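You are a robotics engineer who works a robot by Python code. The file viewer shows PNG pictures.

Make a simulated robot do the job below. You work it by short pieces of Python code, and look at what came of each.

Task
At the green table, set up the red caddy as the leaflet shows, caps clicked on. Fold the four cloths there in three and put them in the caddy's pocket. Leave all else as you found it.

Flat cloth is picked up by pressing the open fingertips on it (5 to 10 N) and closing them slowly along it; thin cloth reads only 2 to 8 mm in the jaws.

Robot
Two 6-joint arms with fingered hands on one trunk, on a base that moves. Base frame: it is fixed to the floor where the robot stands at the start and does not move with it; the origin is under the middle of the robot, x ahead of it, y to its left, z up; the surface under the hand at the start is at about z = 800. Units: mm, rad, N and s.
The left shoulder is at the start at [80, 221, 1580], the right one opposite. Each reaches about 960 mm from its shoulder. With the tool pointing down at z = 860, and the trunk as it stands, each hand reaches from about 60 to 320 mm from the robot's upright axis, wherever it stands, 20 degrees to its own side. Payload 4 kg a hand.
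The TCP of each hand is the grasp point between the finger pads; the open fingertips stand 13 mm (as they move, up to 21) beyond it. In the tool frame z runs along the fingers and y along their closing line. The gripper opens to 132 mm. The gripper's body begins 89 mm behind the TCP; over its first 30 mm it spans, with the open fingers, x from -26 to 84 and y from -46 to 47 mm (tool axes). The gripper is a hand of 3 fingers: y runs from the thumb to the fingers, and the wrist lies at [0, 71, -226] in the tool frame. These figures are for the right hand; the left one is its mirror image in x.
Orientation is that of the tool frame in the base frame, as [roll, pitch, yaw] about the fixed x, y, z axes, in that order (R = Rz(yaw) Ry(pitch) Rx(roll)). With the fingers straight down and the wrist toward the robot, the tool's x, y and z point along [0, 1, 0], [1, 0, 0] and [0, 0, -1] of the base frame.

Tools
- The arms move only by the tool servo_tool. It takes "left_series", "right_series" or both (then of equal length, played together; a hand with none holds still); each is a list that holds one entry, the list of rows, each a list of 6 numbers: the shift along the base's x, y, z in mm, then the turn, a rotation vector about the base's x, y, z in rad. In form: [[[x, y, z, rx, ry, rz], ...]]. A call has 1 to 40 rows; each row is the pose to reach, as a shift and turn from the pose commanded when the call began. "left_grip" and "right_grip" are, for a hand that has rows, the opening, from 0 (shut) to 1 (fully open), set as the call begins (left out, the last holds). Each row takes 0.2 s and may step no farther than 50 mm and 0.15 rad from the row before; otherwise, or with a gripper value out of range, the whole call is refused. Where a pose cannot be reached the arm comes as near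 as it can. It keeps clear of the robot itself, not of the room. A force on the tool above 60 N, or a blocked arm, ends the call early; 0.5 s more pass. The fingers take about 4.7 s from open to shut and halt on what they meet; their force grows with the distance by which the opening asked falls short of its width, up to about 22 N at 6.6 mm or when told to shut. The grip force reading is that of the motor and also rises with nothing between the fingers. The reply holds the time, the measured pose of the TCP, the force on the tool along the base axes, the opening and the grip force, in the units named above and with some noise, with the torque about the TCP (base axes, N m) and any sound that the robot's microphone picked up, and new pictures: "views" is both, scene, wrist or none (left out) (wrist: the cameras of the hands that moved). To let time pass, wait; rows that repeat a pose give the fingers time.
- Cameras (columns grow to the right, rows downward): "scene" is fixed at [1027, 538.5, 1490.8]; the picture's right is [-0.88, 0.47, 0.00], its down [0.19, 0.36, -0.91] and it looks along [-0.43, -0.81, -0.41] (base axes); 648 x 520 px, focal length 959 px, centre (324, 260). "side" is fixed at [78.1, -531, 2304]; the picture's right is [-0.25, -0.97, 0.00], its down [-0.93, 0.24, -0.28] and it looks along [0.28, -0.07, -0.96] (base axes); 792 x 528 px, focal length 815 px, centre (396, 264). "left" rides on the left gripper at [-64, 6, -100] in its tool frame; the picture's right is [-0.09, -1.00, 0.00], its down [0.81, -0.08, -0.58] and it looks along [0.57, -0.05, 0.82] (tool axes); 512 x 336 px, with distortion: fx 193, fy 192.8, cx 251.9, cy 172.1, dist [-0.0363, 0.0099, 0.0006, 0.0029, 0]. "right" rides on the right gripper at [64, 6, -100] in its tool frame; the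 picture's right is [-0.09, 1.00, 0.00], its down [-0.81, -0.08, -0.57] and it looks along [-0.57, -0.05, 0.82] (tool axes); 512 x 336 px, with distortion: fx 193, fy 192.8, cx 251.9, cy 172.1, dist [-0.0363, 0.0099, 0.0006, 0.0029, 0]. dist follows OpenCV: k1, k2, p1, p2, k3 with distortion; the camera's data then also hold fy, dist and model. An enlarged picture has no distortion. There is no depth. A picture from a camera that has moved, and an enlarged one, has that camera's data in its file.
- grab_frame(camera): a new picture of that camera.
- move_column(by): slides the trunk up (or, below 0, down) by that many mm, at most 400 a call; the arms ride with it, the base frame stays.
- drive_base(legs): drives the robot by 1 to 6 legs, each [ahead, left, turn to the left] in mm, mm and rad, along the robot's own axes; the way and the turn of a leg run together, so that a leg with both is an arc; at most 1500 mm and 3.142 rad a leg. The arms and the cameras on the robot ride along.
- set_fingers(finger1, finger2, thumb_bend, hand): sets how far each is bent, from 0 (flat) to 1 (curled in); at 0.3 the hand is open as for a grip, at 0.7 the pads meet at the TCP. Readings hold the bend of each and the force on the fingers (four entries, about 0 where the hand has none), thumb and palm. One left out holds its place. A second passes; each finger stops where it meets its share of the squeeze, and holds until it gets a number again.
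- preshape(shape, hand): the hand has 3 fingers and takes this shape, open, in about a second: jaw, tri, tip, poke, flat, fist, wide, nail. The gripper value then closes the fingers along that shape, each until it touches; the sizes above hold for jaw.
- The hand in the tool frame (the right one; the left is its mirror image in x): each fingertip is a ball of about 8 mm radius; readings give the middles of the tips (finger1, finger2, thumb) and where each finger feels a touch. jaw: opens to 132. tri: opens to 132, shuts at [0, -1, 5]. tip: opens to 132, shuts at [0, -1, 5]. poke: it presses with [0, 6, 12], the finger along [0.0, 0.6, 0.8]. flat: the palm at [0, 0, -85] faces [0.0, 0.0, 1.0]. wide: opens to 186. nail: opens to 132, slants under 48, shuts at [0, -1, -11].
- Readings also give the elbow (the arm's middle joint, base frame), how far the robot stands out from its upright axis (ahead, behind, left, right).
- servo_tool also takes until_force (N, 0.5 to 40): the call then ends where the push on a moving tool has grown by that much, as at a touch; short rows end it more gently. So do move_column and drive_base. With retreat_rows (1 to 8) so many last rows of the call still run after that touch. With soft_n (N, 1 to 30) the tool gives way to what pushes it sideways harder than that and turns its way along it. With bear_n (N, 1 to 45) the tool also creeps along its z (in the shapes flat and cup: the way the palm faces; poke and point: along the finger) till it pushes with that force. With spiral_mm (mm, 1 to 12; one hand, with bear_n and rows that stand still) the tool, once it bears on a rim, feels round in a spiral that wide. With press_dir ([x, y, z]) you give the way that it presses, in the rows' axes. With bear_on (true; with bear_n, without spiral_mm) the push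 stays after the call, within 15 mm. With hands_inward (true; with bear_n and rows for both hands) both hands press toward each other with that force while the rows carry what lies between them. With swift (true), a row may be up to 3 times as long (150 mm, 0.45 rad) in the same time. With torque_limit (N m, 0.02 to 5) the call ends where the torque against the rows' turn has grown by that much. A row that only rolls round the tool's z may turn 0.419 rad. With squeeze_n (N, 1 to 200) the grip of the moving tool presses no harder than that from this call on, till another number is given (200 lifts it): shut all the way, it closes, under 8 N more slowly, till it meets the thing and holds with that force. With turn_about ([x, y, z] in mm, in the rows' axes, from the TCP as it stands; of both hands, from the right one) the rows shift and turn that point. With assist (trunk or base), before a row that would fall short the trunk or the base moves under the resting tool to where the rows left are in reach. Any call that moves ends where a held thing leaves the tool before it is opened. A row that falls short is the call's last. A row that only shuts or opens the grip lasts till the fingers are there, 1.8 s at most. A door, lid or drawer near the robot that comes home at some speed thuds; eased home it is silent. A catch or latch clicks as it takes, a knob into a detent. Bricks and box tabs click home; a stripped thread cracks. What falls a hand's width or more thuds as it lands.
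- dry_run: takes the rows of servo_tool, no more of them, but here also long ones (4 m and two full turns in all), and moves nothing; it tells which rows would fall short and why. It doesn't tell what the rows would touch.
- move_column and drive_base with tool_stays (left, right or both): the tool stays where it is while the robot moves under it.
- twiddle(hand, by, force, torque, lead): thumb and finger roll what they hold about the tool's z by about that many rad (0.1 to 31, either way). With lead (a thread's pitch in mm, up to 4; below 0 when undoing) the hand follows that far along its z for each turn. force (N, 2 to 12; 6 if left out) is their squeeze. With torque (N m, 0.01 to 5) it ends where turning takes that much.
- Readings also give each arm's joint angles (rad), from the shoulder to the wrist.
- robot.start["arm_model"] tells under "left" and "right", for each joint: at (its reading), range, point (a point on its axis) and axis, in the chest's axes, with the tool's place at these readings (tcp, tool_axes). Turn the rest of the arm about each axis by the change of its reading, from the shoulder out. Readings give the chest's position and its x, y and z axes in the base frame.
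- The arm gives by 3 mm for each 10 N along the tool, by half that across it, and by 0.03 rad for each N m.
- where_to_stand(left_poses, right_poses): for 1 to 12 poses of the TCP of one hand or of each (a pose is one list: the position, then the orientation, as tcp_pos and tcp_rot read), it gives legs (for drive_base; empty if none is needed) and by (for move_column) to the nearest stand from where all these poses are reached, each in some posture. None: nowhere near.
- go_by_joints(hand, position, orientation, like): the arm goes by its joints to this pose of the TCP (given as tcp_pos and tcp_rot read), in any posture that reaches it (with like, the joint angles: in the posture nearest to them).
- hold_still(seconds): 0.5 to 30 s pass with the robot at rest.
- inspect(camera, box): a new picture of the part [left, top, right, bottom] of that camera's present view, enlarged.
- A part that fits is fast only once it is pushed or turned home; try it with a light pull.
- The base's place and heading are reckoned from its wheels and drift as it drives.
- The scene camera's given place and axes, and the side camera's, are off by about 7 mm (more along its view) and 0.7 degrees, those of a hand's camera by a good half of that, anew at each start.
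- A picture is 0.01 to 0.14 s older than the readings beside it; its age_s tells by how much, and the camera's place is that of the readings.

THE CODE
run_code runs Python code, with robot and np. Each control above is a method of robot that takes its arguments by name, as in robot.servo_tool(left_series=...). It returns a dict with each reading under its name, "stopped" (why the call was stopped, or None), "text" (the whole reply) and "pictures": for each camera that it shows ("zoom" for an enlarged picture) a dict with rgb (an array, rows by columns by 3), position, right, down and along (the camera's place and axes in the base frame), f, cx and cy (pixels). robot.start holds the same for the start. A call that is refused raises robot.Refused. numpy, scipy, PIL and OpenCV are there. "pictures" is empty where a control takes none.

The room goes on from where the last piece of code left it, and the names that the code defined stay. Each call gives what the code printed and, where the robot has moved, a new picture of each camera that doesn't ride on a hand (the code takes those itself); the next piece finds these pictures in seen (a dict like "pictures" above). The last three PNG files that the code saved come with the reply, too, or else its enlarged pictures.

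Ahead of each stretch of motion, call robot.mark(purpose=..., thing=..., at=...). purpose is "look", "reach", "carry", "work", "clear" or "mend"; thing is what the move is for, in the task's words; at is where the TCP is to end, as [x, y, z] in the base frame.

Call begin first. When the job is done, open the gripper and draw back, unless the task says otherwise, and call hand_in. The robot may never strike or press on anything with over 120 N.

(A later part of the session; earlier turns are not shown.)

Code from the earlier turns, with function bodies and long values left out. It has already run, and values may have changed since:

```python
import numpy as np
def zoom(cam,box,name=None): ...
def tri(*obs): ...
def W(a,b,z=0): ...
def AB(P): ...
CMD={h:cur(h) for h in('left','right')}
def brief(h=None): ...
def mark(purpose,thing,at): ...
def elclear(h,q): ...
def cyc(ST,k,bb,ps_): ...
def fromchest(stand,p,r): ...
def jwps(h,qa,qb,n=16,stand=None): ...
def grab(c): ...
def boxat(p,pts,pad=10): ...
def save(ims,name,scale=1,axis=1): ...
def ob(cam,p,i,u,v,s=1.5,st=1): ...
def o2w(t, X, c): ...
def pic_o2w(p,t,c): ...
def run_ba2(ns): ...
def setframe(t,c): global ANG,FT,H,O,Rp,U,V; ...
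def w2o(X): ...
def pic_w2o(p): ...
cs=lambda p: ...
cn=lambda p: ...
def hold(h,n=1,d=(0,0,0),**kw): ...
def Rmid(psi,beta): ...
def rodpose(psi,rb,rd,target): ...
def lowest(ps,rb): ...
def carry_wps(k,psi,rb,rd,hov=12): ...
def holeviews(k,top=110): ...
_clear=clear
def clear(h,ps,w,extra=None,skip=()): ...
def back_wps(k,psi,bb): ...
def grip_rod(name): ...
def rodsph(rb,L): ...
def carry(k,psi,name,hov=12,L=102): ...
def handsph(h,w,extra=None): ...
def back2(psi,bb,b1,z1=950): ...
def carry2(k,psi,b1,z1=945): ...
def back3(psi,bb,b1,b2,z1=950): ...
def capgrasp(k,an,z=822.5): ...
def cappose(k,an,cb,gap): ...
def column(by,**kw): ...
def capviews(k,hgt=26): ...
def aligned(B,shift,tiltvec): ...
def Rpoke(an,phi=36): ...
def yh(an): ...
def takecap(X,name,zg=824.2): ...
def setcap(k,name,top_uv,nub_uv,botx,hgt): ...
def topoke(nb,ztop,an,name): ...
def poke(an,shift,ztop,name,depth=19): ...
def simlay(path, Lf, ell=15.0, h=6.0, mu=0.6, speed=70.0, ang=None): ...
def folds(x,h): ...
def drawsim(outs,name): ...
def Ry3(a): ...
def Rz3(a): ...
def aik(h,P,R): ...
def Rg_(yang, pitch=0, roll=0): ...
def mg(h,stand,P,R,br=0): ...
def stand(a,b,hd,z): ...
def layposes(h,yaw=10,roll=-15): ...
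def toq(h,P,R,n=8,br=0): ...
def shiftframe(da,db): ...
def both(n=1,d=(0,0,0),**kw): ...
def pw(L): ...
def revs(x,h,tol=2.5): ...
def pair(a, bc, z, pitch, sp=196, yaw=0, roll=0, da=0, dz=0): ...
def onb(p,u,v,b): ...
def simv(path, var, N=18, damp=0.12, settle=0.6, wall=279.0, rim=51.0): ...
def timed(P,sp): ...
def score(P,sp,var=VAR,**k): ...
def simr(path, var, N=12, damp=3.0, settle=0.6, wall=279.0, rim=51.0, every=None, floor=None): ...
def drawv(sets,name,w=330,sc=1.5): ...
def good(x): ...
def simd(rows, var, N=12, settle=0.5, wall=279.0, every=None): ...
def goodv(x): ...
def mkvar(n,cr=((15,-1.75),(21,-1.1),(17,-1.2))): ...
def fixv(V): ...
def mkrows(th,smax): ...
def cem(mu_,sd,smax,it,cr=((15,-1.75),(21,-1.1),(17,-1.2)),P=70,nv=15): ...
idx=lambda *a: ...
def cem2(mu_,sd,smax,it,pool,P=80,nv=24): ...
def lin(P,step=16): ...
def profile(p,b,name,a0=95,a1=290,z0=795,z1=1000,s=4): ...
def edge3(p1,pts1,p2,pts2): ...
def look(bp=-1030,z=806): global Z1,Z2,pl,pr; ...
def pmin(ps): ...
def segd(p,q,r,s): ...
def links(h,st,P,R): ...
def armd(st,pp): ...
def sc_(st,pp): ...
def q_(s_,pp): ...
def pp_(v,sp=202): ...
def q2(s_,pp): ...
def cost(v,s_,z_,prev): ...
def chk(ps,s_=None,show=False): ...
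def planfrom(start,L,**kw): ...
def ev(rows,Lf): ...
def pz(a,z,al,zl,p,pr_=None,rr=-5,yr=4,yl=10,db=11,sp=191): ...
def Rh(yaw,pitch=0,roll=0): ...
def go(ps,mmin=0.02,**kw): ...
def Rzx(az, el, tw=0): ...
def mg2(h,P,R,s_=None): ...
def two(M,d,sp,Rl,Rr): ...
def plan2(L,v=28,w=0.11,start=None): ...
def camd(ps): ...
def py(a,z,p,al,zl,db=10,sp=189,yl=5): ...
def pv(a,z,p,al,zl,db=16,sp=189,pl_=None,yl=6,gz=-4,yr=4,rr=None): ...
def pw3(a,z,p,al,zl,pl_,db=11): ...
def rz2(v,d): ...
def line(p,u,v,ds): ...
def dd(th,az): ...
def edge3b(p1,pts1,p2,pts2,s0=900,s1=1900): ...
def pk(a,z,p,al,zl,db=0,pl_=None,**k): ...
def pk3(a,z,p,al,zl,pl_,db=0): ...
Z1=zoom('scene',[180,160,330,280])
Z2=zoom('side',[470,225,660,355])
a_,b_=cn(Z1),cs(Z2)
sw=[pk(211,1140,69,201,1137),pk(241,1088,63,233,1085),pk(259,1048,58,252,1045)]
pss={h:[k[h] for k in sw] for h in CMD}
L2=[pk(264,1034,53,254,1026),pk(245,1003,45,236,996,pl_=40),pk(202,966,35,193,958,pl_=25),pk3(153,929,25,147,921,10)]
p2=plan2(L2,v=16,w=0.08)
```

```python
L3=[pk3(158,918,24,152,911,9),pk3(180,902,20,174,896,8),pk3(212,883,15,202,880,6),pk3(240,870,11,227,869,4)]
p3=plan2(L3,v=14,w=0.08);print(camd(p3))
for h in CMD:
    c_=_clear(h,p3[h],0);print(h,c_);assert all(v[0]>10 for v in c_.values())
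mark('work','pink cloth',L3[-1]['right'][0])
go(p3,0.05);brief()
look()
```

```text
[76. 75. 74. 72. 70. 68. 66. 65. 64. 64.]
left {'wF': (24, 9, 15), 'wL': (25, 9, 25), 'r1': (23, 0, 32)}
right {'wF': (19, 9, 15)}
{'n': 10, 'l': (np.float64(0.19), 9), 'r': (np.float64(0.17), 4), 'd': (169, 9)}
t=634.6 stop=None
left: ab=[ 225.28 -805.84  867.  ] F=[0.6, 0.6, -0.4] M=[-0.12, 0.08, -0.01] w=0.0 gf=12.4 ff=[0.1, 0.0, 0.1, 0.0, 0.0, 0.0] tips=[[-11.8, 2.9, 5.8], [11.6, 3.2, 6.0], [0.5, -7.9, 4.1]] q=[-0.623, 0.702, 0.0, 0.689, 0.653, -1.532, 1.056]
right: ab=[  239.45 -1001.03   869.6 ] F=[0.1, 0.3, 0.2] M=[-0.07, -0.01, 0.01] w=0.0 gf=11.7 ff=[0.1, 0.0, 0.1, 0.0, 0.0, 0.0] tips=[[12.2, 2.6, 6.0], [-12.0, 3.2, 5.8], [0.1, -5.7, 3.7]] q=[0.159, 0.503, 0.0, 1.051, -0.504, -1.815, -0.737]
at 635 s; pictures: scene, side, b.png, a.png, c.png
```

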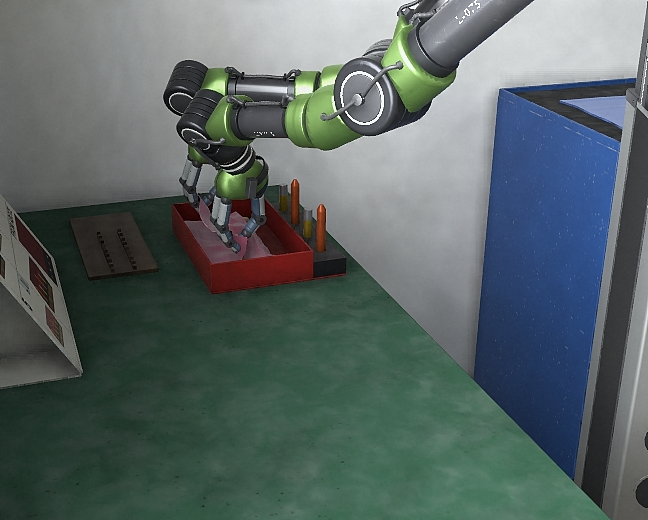

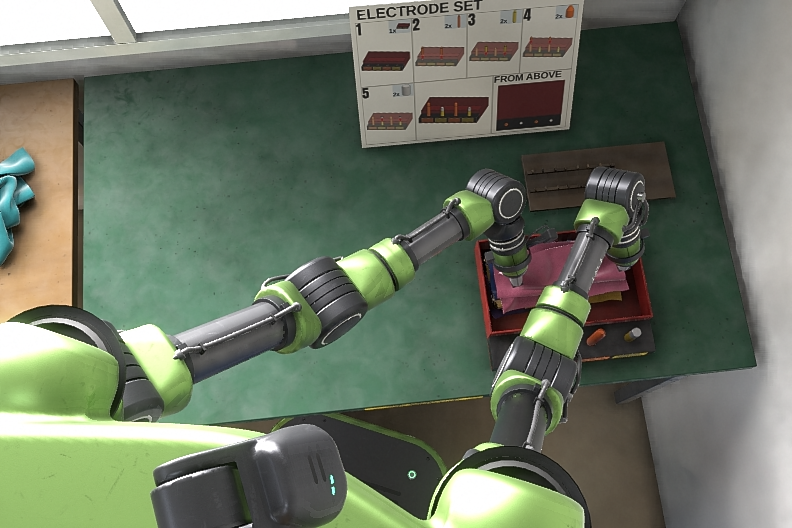

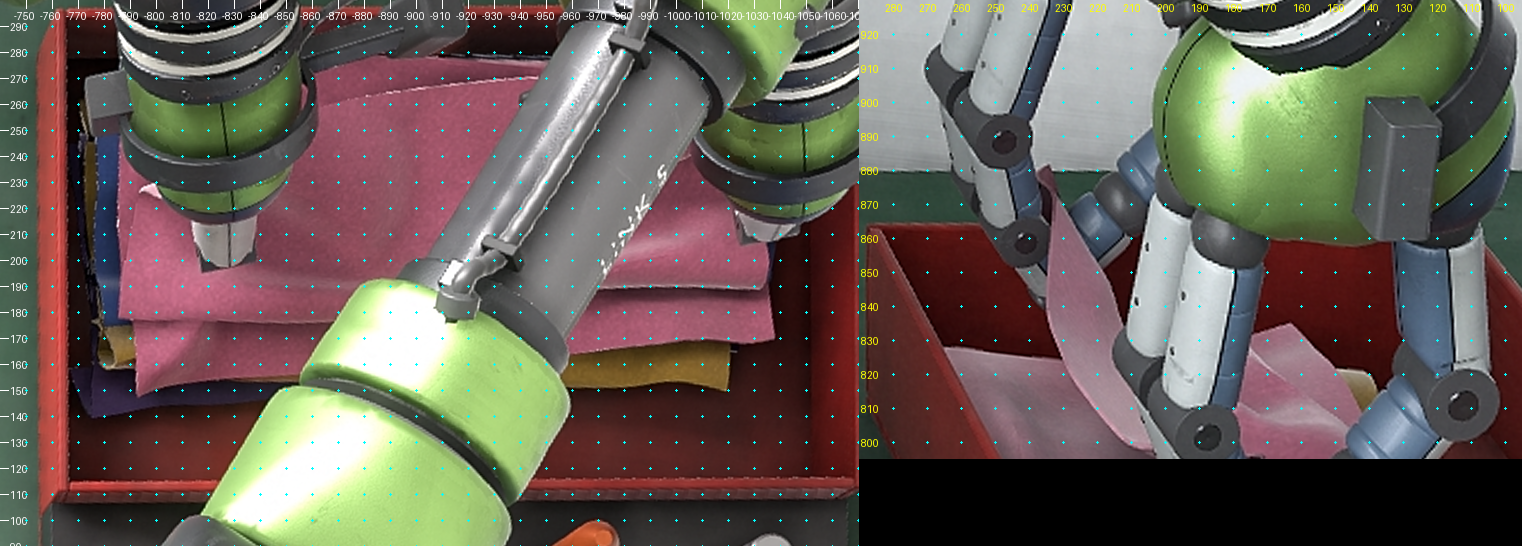

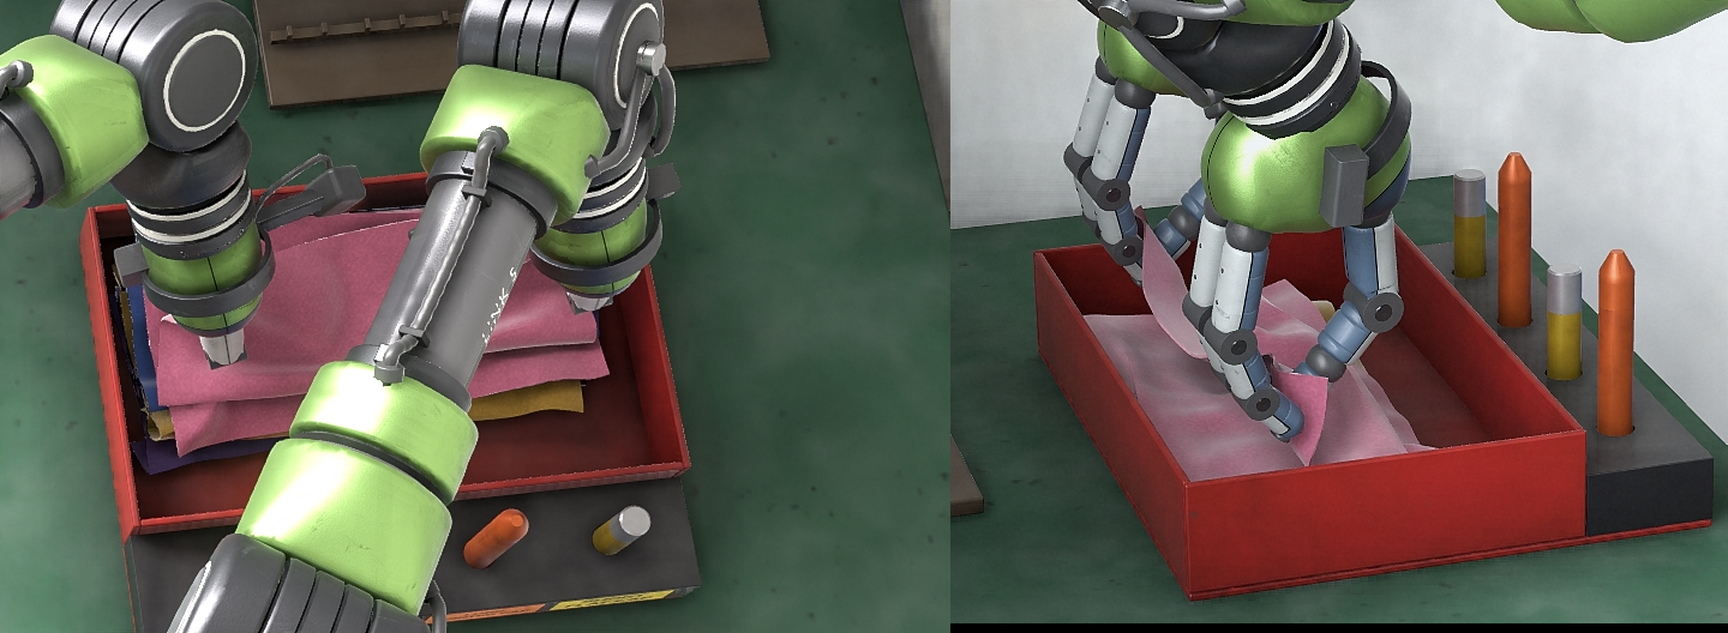

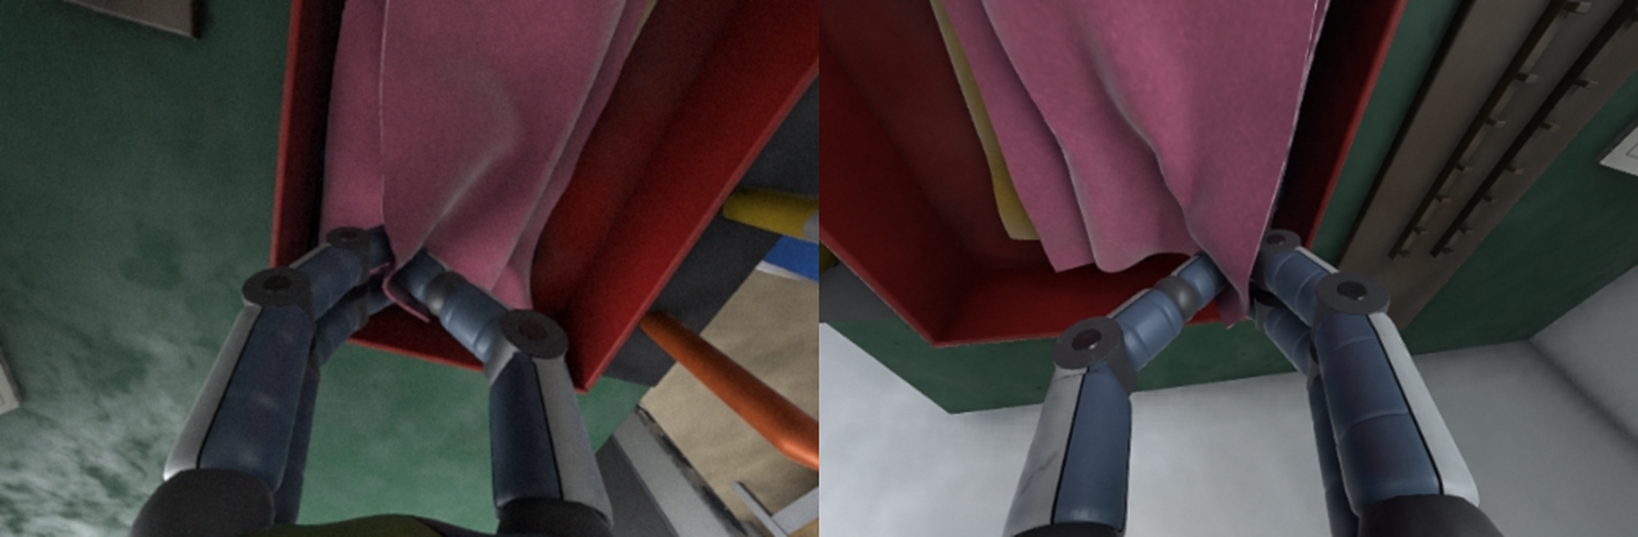

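```python
L4=[pk3(245,874,11,233,872,4),pk3(255,882,12,245,880,5),pk3(257,906,15,249,904,8),pk3(240,975,24,235,975,18)]
pa=plan2(L4[:2],v=5,w=0.08);pb=plan2(L4[2:],v=20,w=0.08,start=L4[1])
p4={h:pa[h]+pb[h] for h in pa};print(camd(p4))
for h in CMD:
    c_=_clear(h,p4[h],19);print(h,c_);assert all(v[0]>5 for v in c_.values())
mark('clear','pink cloth',L4[-1]['right'][0])
go(p4,0.05,grip={'left':0.14,'right':0.14});brief()
look()
```

```text
[64. 64. 64. 64. 64. 65. 65. 66. 67. 68. 69. 70. 70.]
left {'wF': (17, 4, 28), 'wL': (25, 0, 27)}
right {'wF': (13, 2, 18)}
{'n': 13, 'l': (np.float64(0.18), 2), 'r': (np.float64(0.06), 12), 'd': (168, 12)}
t=637.9 stop=None
left: ab=[ 232.74 -805.76  973.7 ] F=[0.1, 1.3, -1.0] M=[-0.26, -0.02, -0.05] w=19.1 gf=0.0 ff=[0.0, 0.1, 0.1, 0.0, 0.0, 0.1] tips=[[-12.4, 17.6, 4.3], [11.6, 17.3, 5.0], [0.1, -18.3, 4.8]] q=[-0.695, 0.571, 0.0, 1.244, 0.456, -1.74, 1.306]
right: ab=[  239.   -1000.69   974.2 ] F=[0.2, -0.4, -0.1] M=[0.03, 0.01, 0.02] w=20.0 gf=0.1 ff=[0.1, 0.0, 0.0, 0.0, 0.0, 0.0] tips=[[11.8, 17.5, 5.6], [-12.8, 17.7, 4.8], [0.0, -18.8, 4.2]] q=[0.213, 0.389, 0.0, 1.532, -0.417, -1.95, -0.894]
at 638 s; pictures: scene, side, b.png, a.png, c.png
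```

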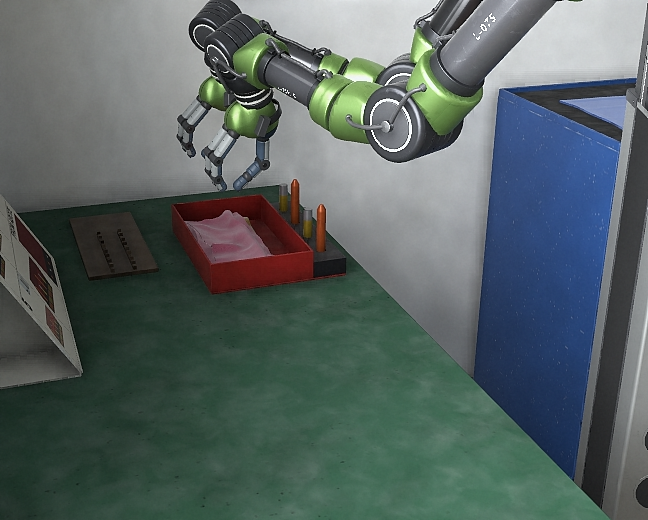

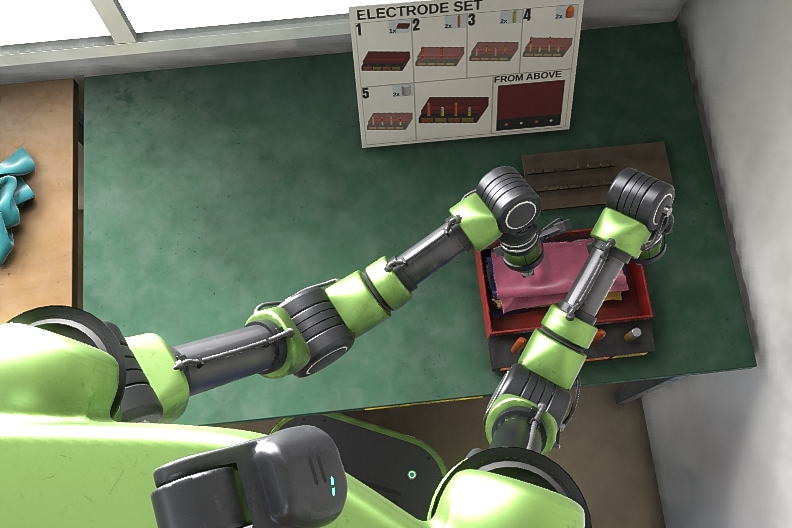

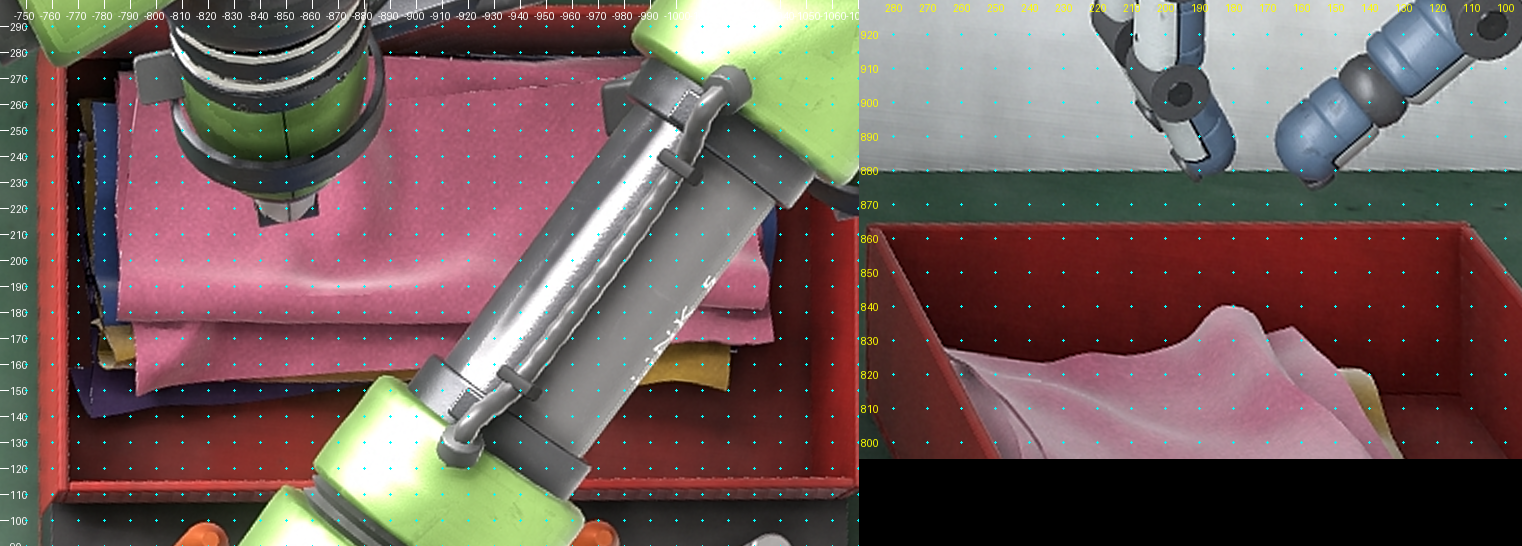

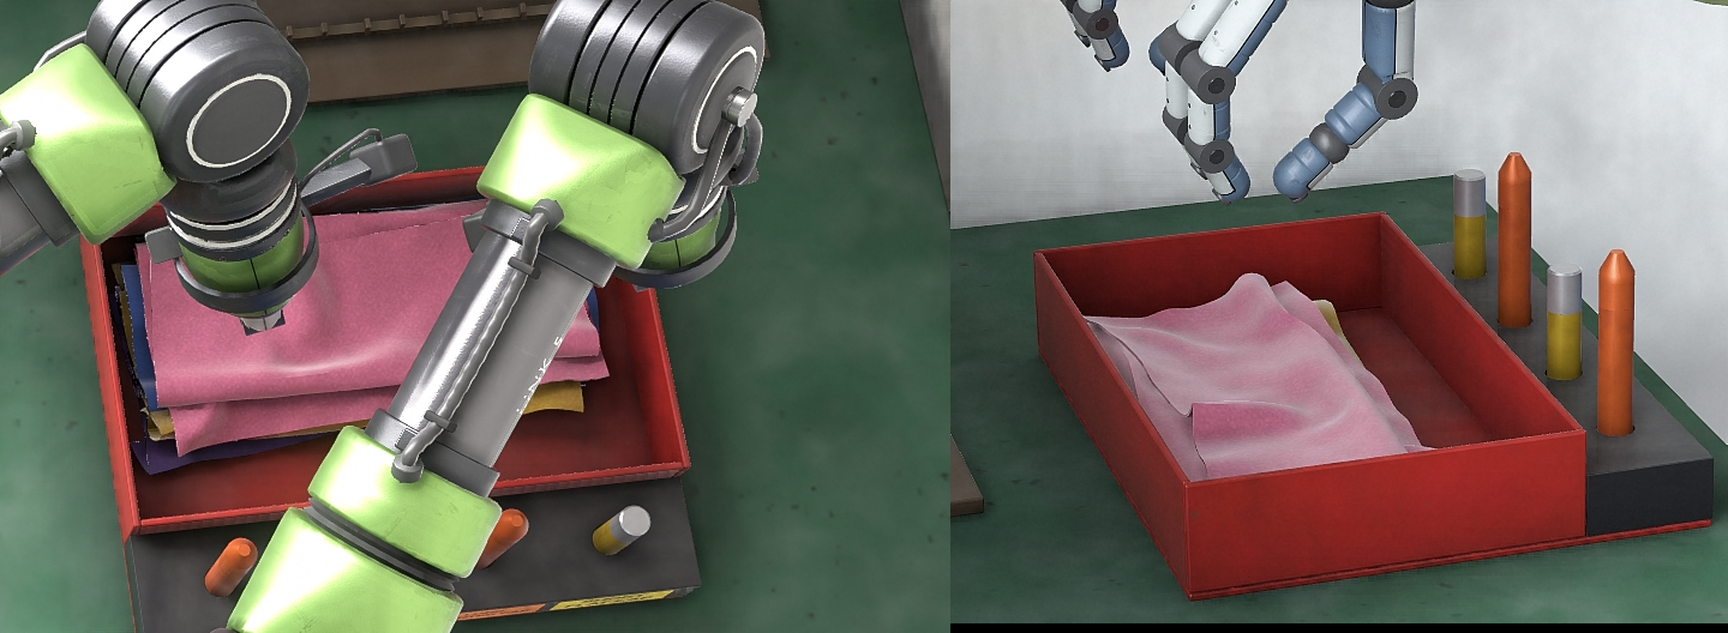

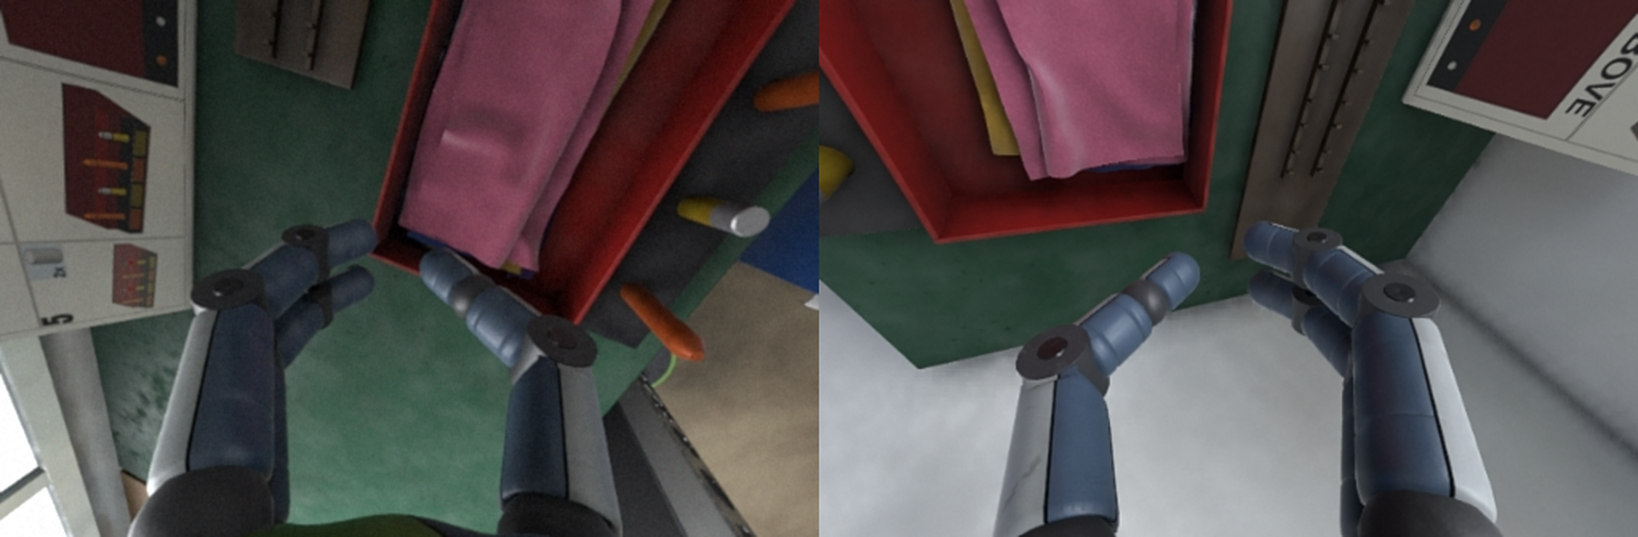

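```python
L5=[{'left':(W(240,-700,1050),Rzx(-8,-55,-5)),'right':(W(238,-935,1050),Rzx(0,-47,-8))},
    {'left':(W(270,-420,1130),Rzx(-15,-30,0)),'right':(W(230,-730,1140),Rzx(-8,-25,0))}]
p5=plan2(L5,v=32,w=0.1);print(chk(p5,show=True),camd(p5))
for h in CMD:
    c_=_clear(h,p5[h],132);print(h,c_)
```

```text
[[  0.2    0.14   0.07  -0.    -0.07  -0.14  -0.19  -0.23  -0.25  -0.26  -0.26  -0.24  -0.22  -0.18  -0.14  -0.1   -0.08]
 [  0.04   0.02  -0.01  -0.03  -0.04  -0.05  -0.06  -0.06  -0.06  -0.05  -0.05  -0.04  -0.02  -0.     0.02   0.04   0.07]
 [174.71 182.11 190.34 199.79 210.54 222.36 235.06 248.38 261.87 274.94 287.1  297.89 307.26 315.2  321.87 327.5  332.36]]
{'n': 17, 'l': (np.float64(-0.26), 9), 'r': (np.float64(-0.06), 7), 'd': (175, 0)} [ 73.  77.  82.  88.  95. 104. 113. 122. 132. 140. 148. 155. 161. 167. 171. 176. 180.]
left {}
right {}
at 638 s; pictures: none, as the robot has not moved
```

```python
best=[]
for e1l,e1r,e2l,e2r,aL in [(-45,-38,-8,-10,300),(-40,-35,-5,-10,310),(-35,-35,0,-10,320),(-40,-35,0,-15,330)]:
    L5=[{'left':(W(262,-735,1020),Rzx(-10,e1l,-5)),'right':(W(250,-960,1020),Rzx(0,e1r,-8))},
        {'left':(W(aL,-450,1100),Rzx(-18,e2l,0)),'right':(W(260,-730,1110),Rzx(-3,e2r,0))}]
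    p5=plan2(L5,v=32,w=0.1);c_=chk(p5);print(c_,camd(p5).min(),[_clear(h,p5[h],132) for h in CMD]);best.append((min(c_['l'][0],c_['r'][0]),p5,L5))
```

```text
{'n': 19, 'l': (np.float64(0.1), 7), 'r': (np.float64(0.07), 0), 'd': (172, 0)} 72.0 [{}, {}]
{'n': 19, 'l': (np.float64(0.16), 18), 'r': (np.float64(0.08), 0), 'd': (171, 0)} 72.0 [{}, {}]
{'n': 20, 'l': (np.float64(0.21), 19), 'r': (np.float64(0.08), 0), 'd': (169, 0)} 71.0 [{}, {}]
{'n': 20, 'l': (np.float64(0.16), 7), 'r': (np.float64(0.08), 0), 'd': (170, 0)} 72.0 [{}, {}]
at 638 s; pictures: none, as the robot has not moved
```

```python
_,p5,L5=best[1]
mark('clear','red caddy',L5[-1]['right'][0])
go(p5,0.05,grip={'left':1.0,'right':1.0});brief()
Z2=zoom('side',[465,205,675,385]);Z1=zoom('scene',[160,160,360,305])
save([Z2],'a.png',1.6);save([Z1],'b.png',1.8);Z3=zoom('side',[340,0,600,160]);save([Z3],'c.png',1.5)
```

```text
{'n': 19, 'l': (np.float64(0.16), 18), 'r': (np.float64(0.08), 0), 'd': (171, 0)}
t=642.5 stop=None
left: ab=[ 308.83 -449.07 1098.6 ] F=[-0.8, 1.3, -0.7] M=[-0.15, -0.2, -0.15] w=131.4 gf=0.1 ff=[0.0, 0.0, 0.1, 0.0, 0.0, 0.0] tips=[[-11.9, 73.6, 4.0], [13.0, 74.2, 4.8], [0.1, -74.7, 3.5]] q=[-0.391, -0.485, 0.0, 2.409, -0.356, -1.215, 0.483]
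right: ab=[ 260.38 -730.49 1110.2 ] F=[-0.1, -1.5, 0.0] M=[0.01, -0.06, 0.27] w=130.5 gf=0.1 ff=[0.1, 0.0, 0.0, 0.1, 0.1, 0.1] tips=[[11.8, 74.0, 4.2], [-12.0, 73.4, 4.8], [0.4, -74.7, 3.4]] q=[-0.141, -0.229, 0.0, 2.32, 0.14, -1.405, -0.183]
at 643 s; pictures: scene, side, a.png, b.png, c.png
```

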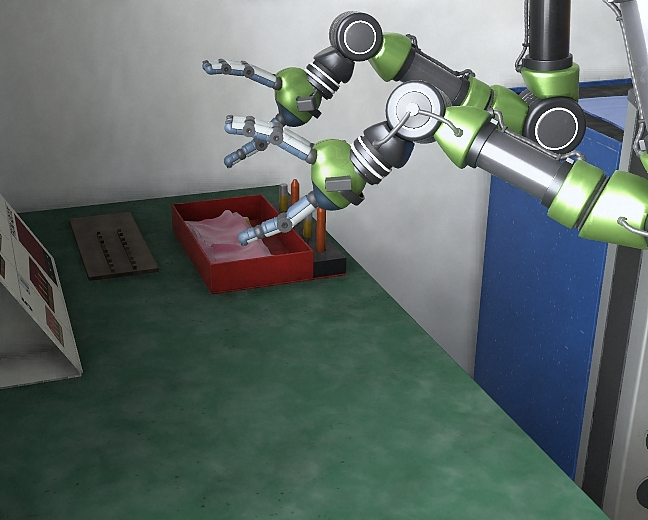

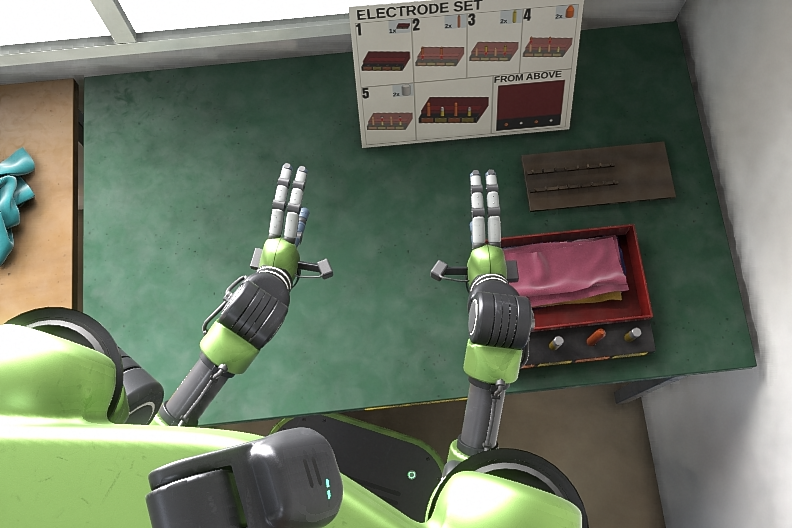

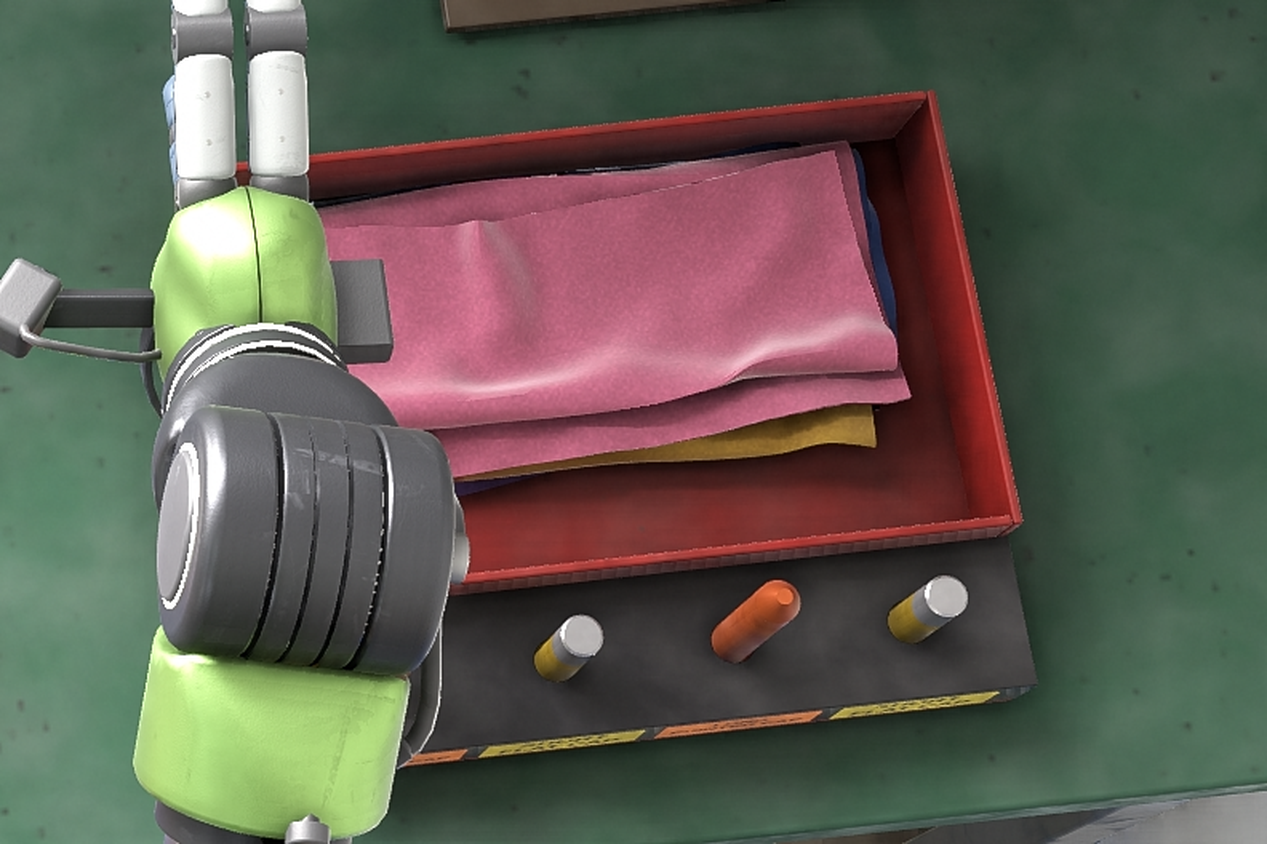

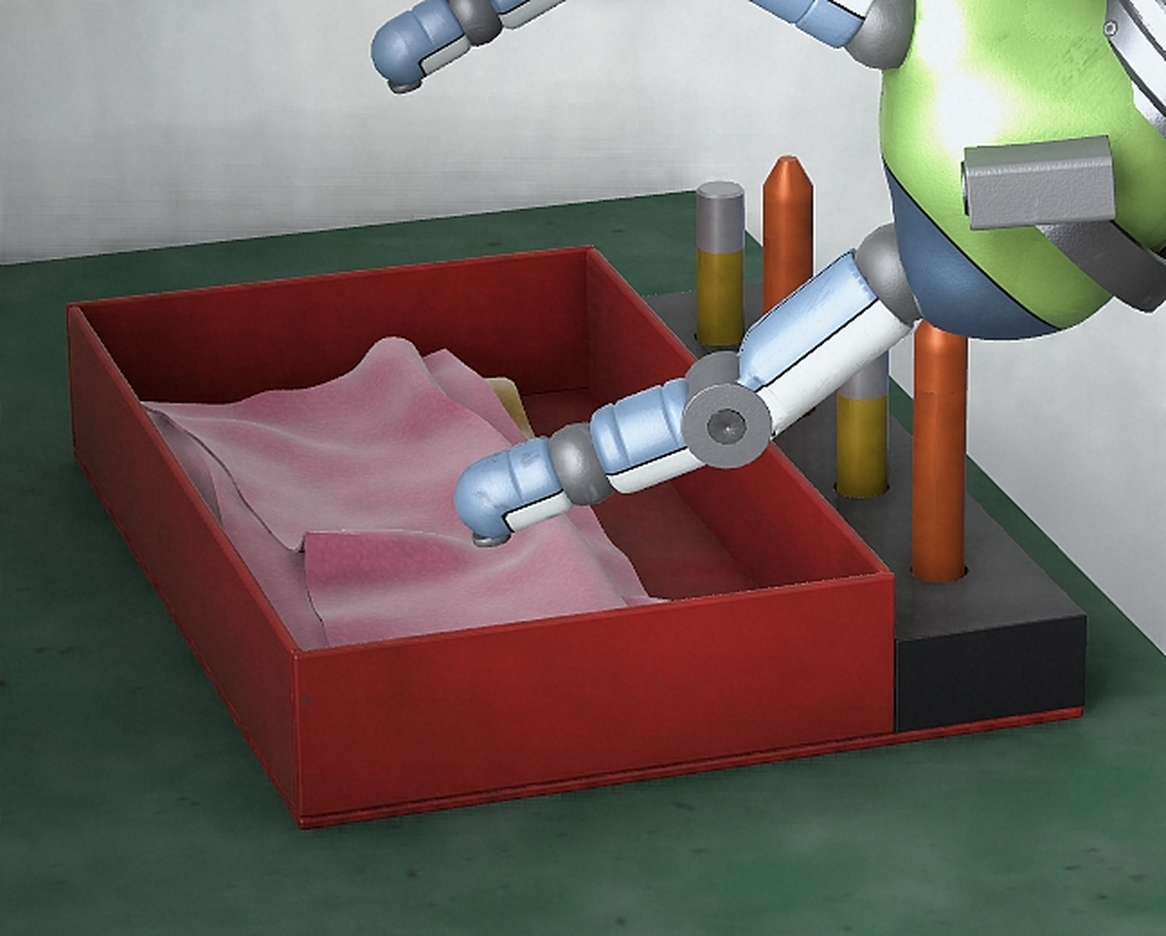

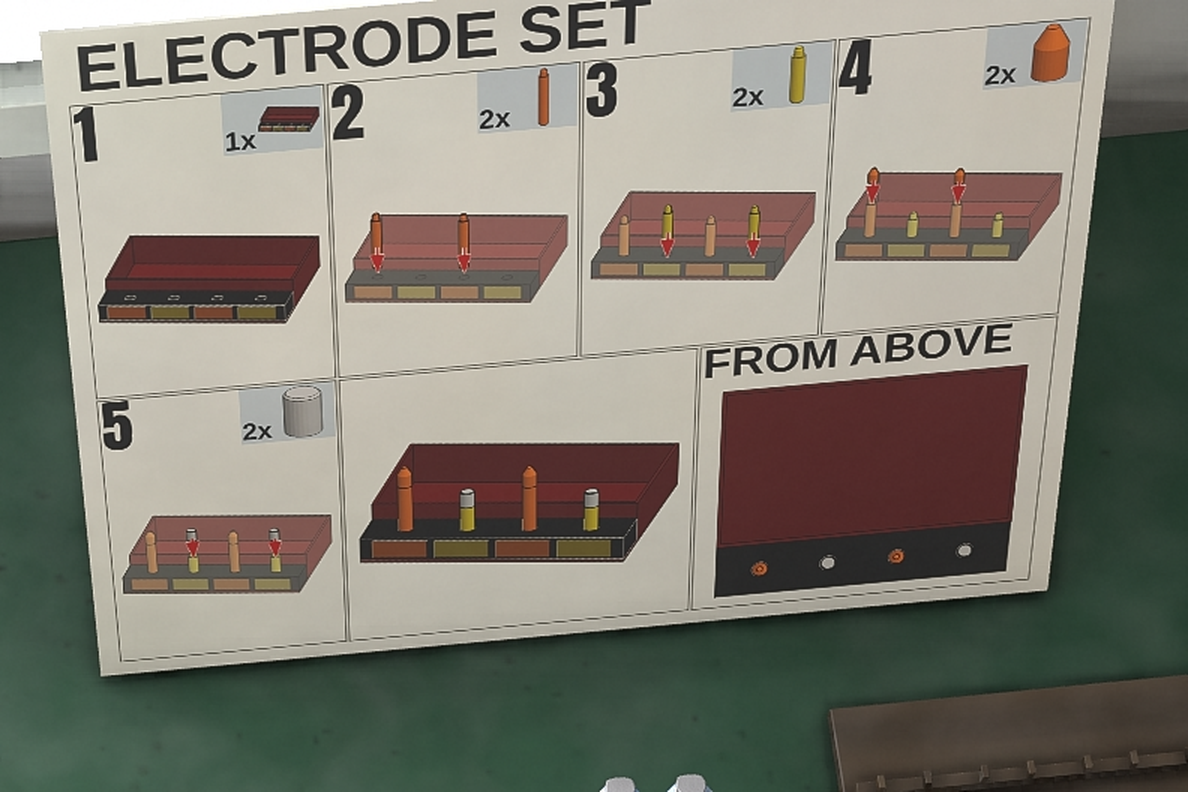

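```python
p0=robot.start['pictures'];print(p0.keys())
save([p0['side'],grab('side')],'a.png',1.0);save([p0['scene'],grab('scene')],'b.png',1.2)
```

```text
dict_keys(['scene', 'right', 'left', 'side'])
at 643 s; pictures: a.png, b.png
```

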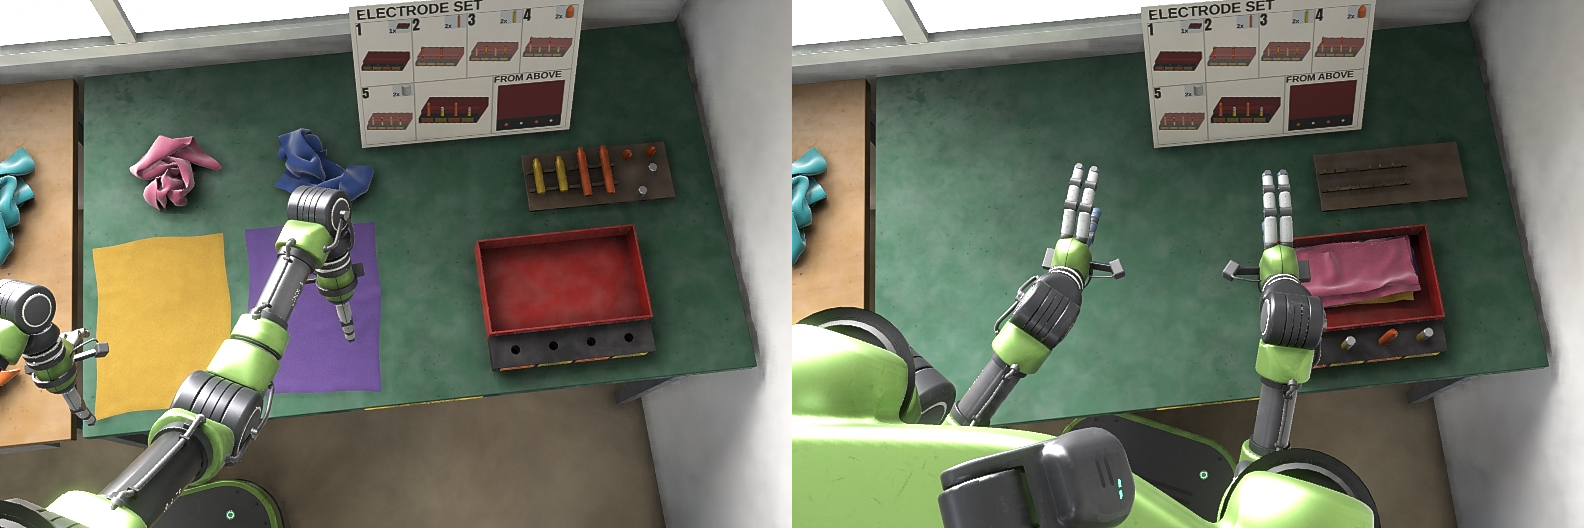

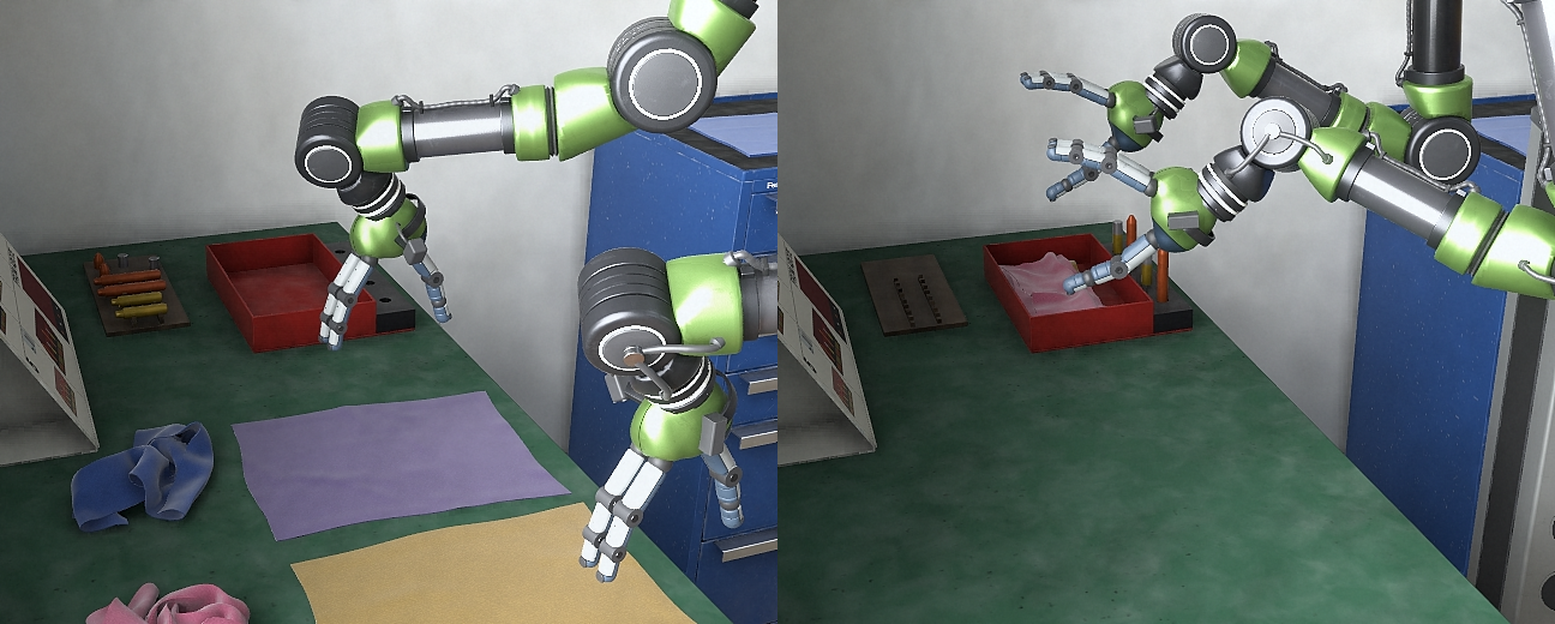

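Request:
hand_in()

```text
Handed in.
```

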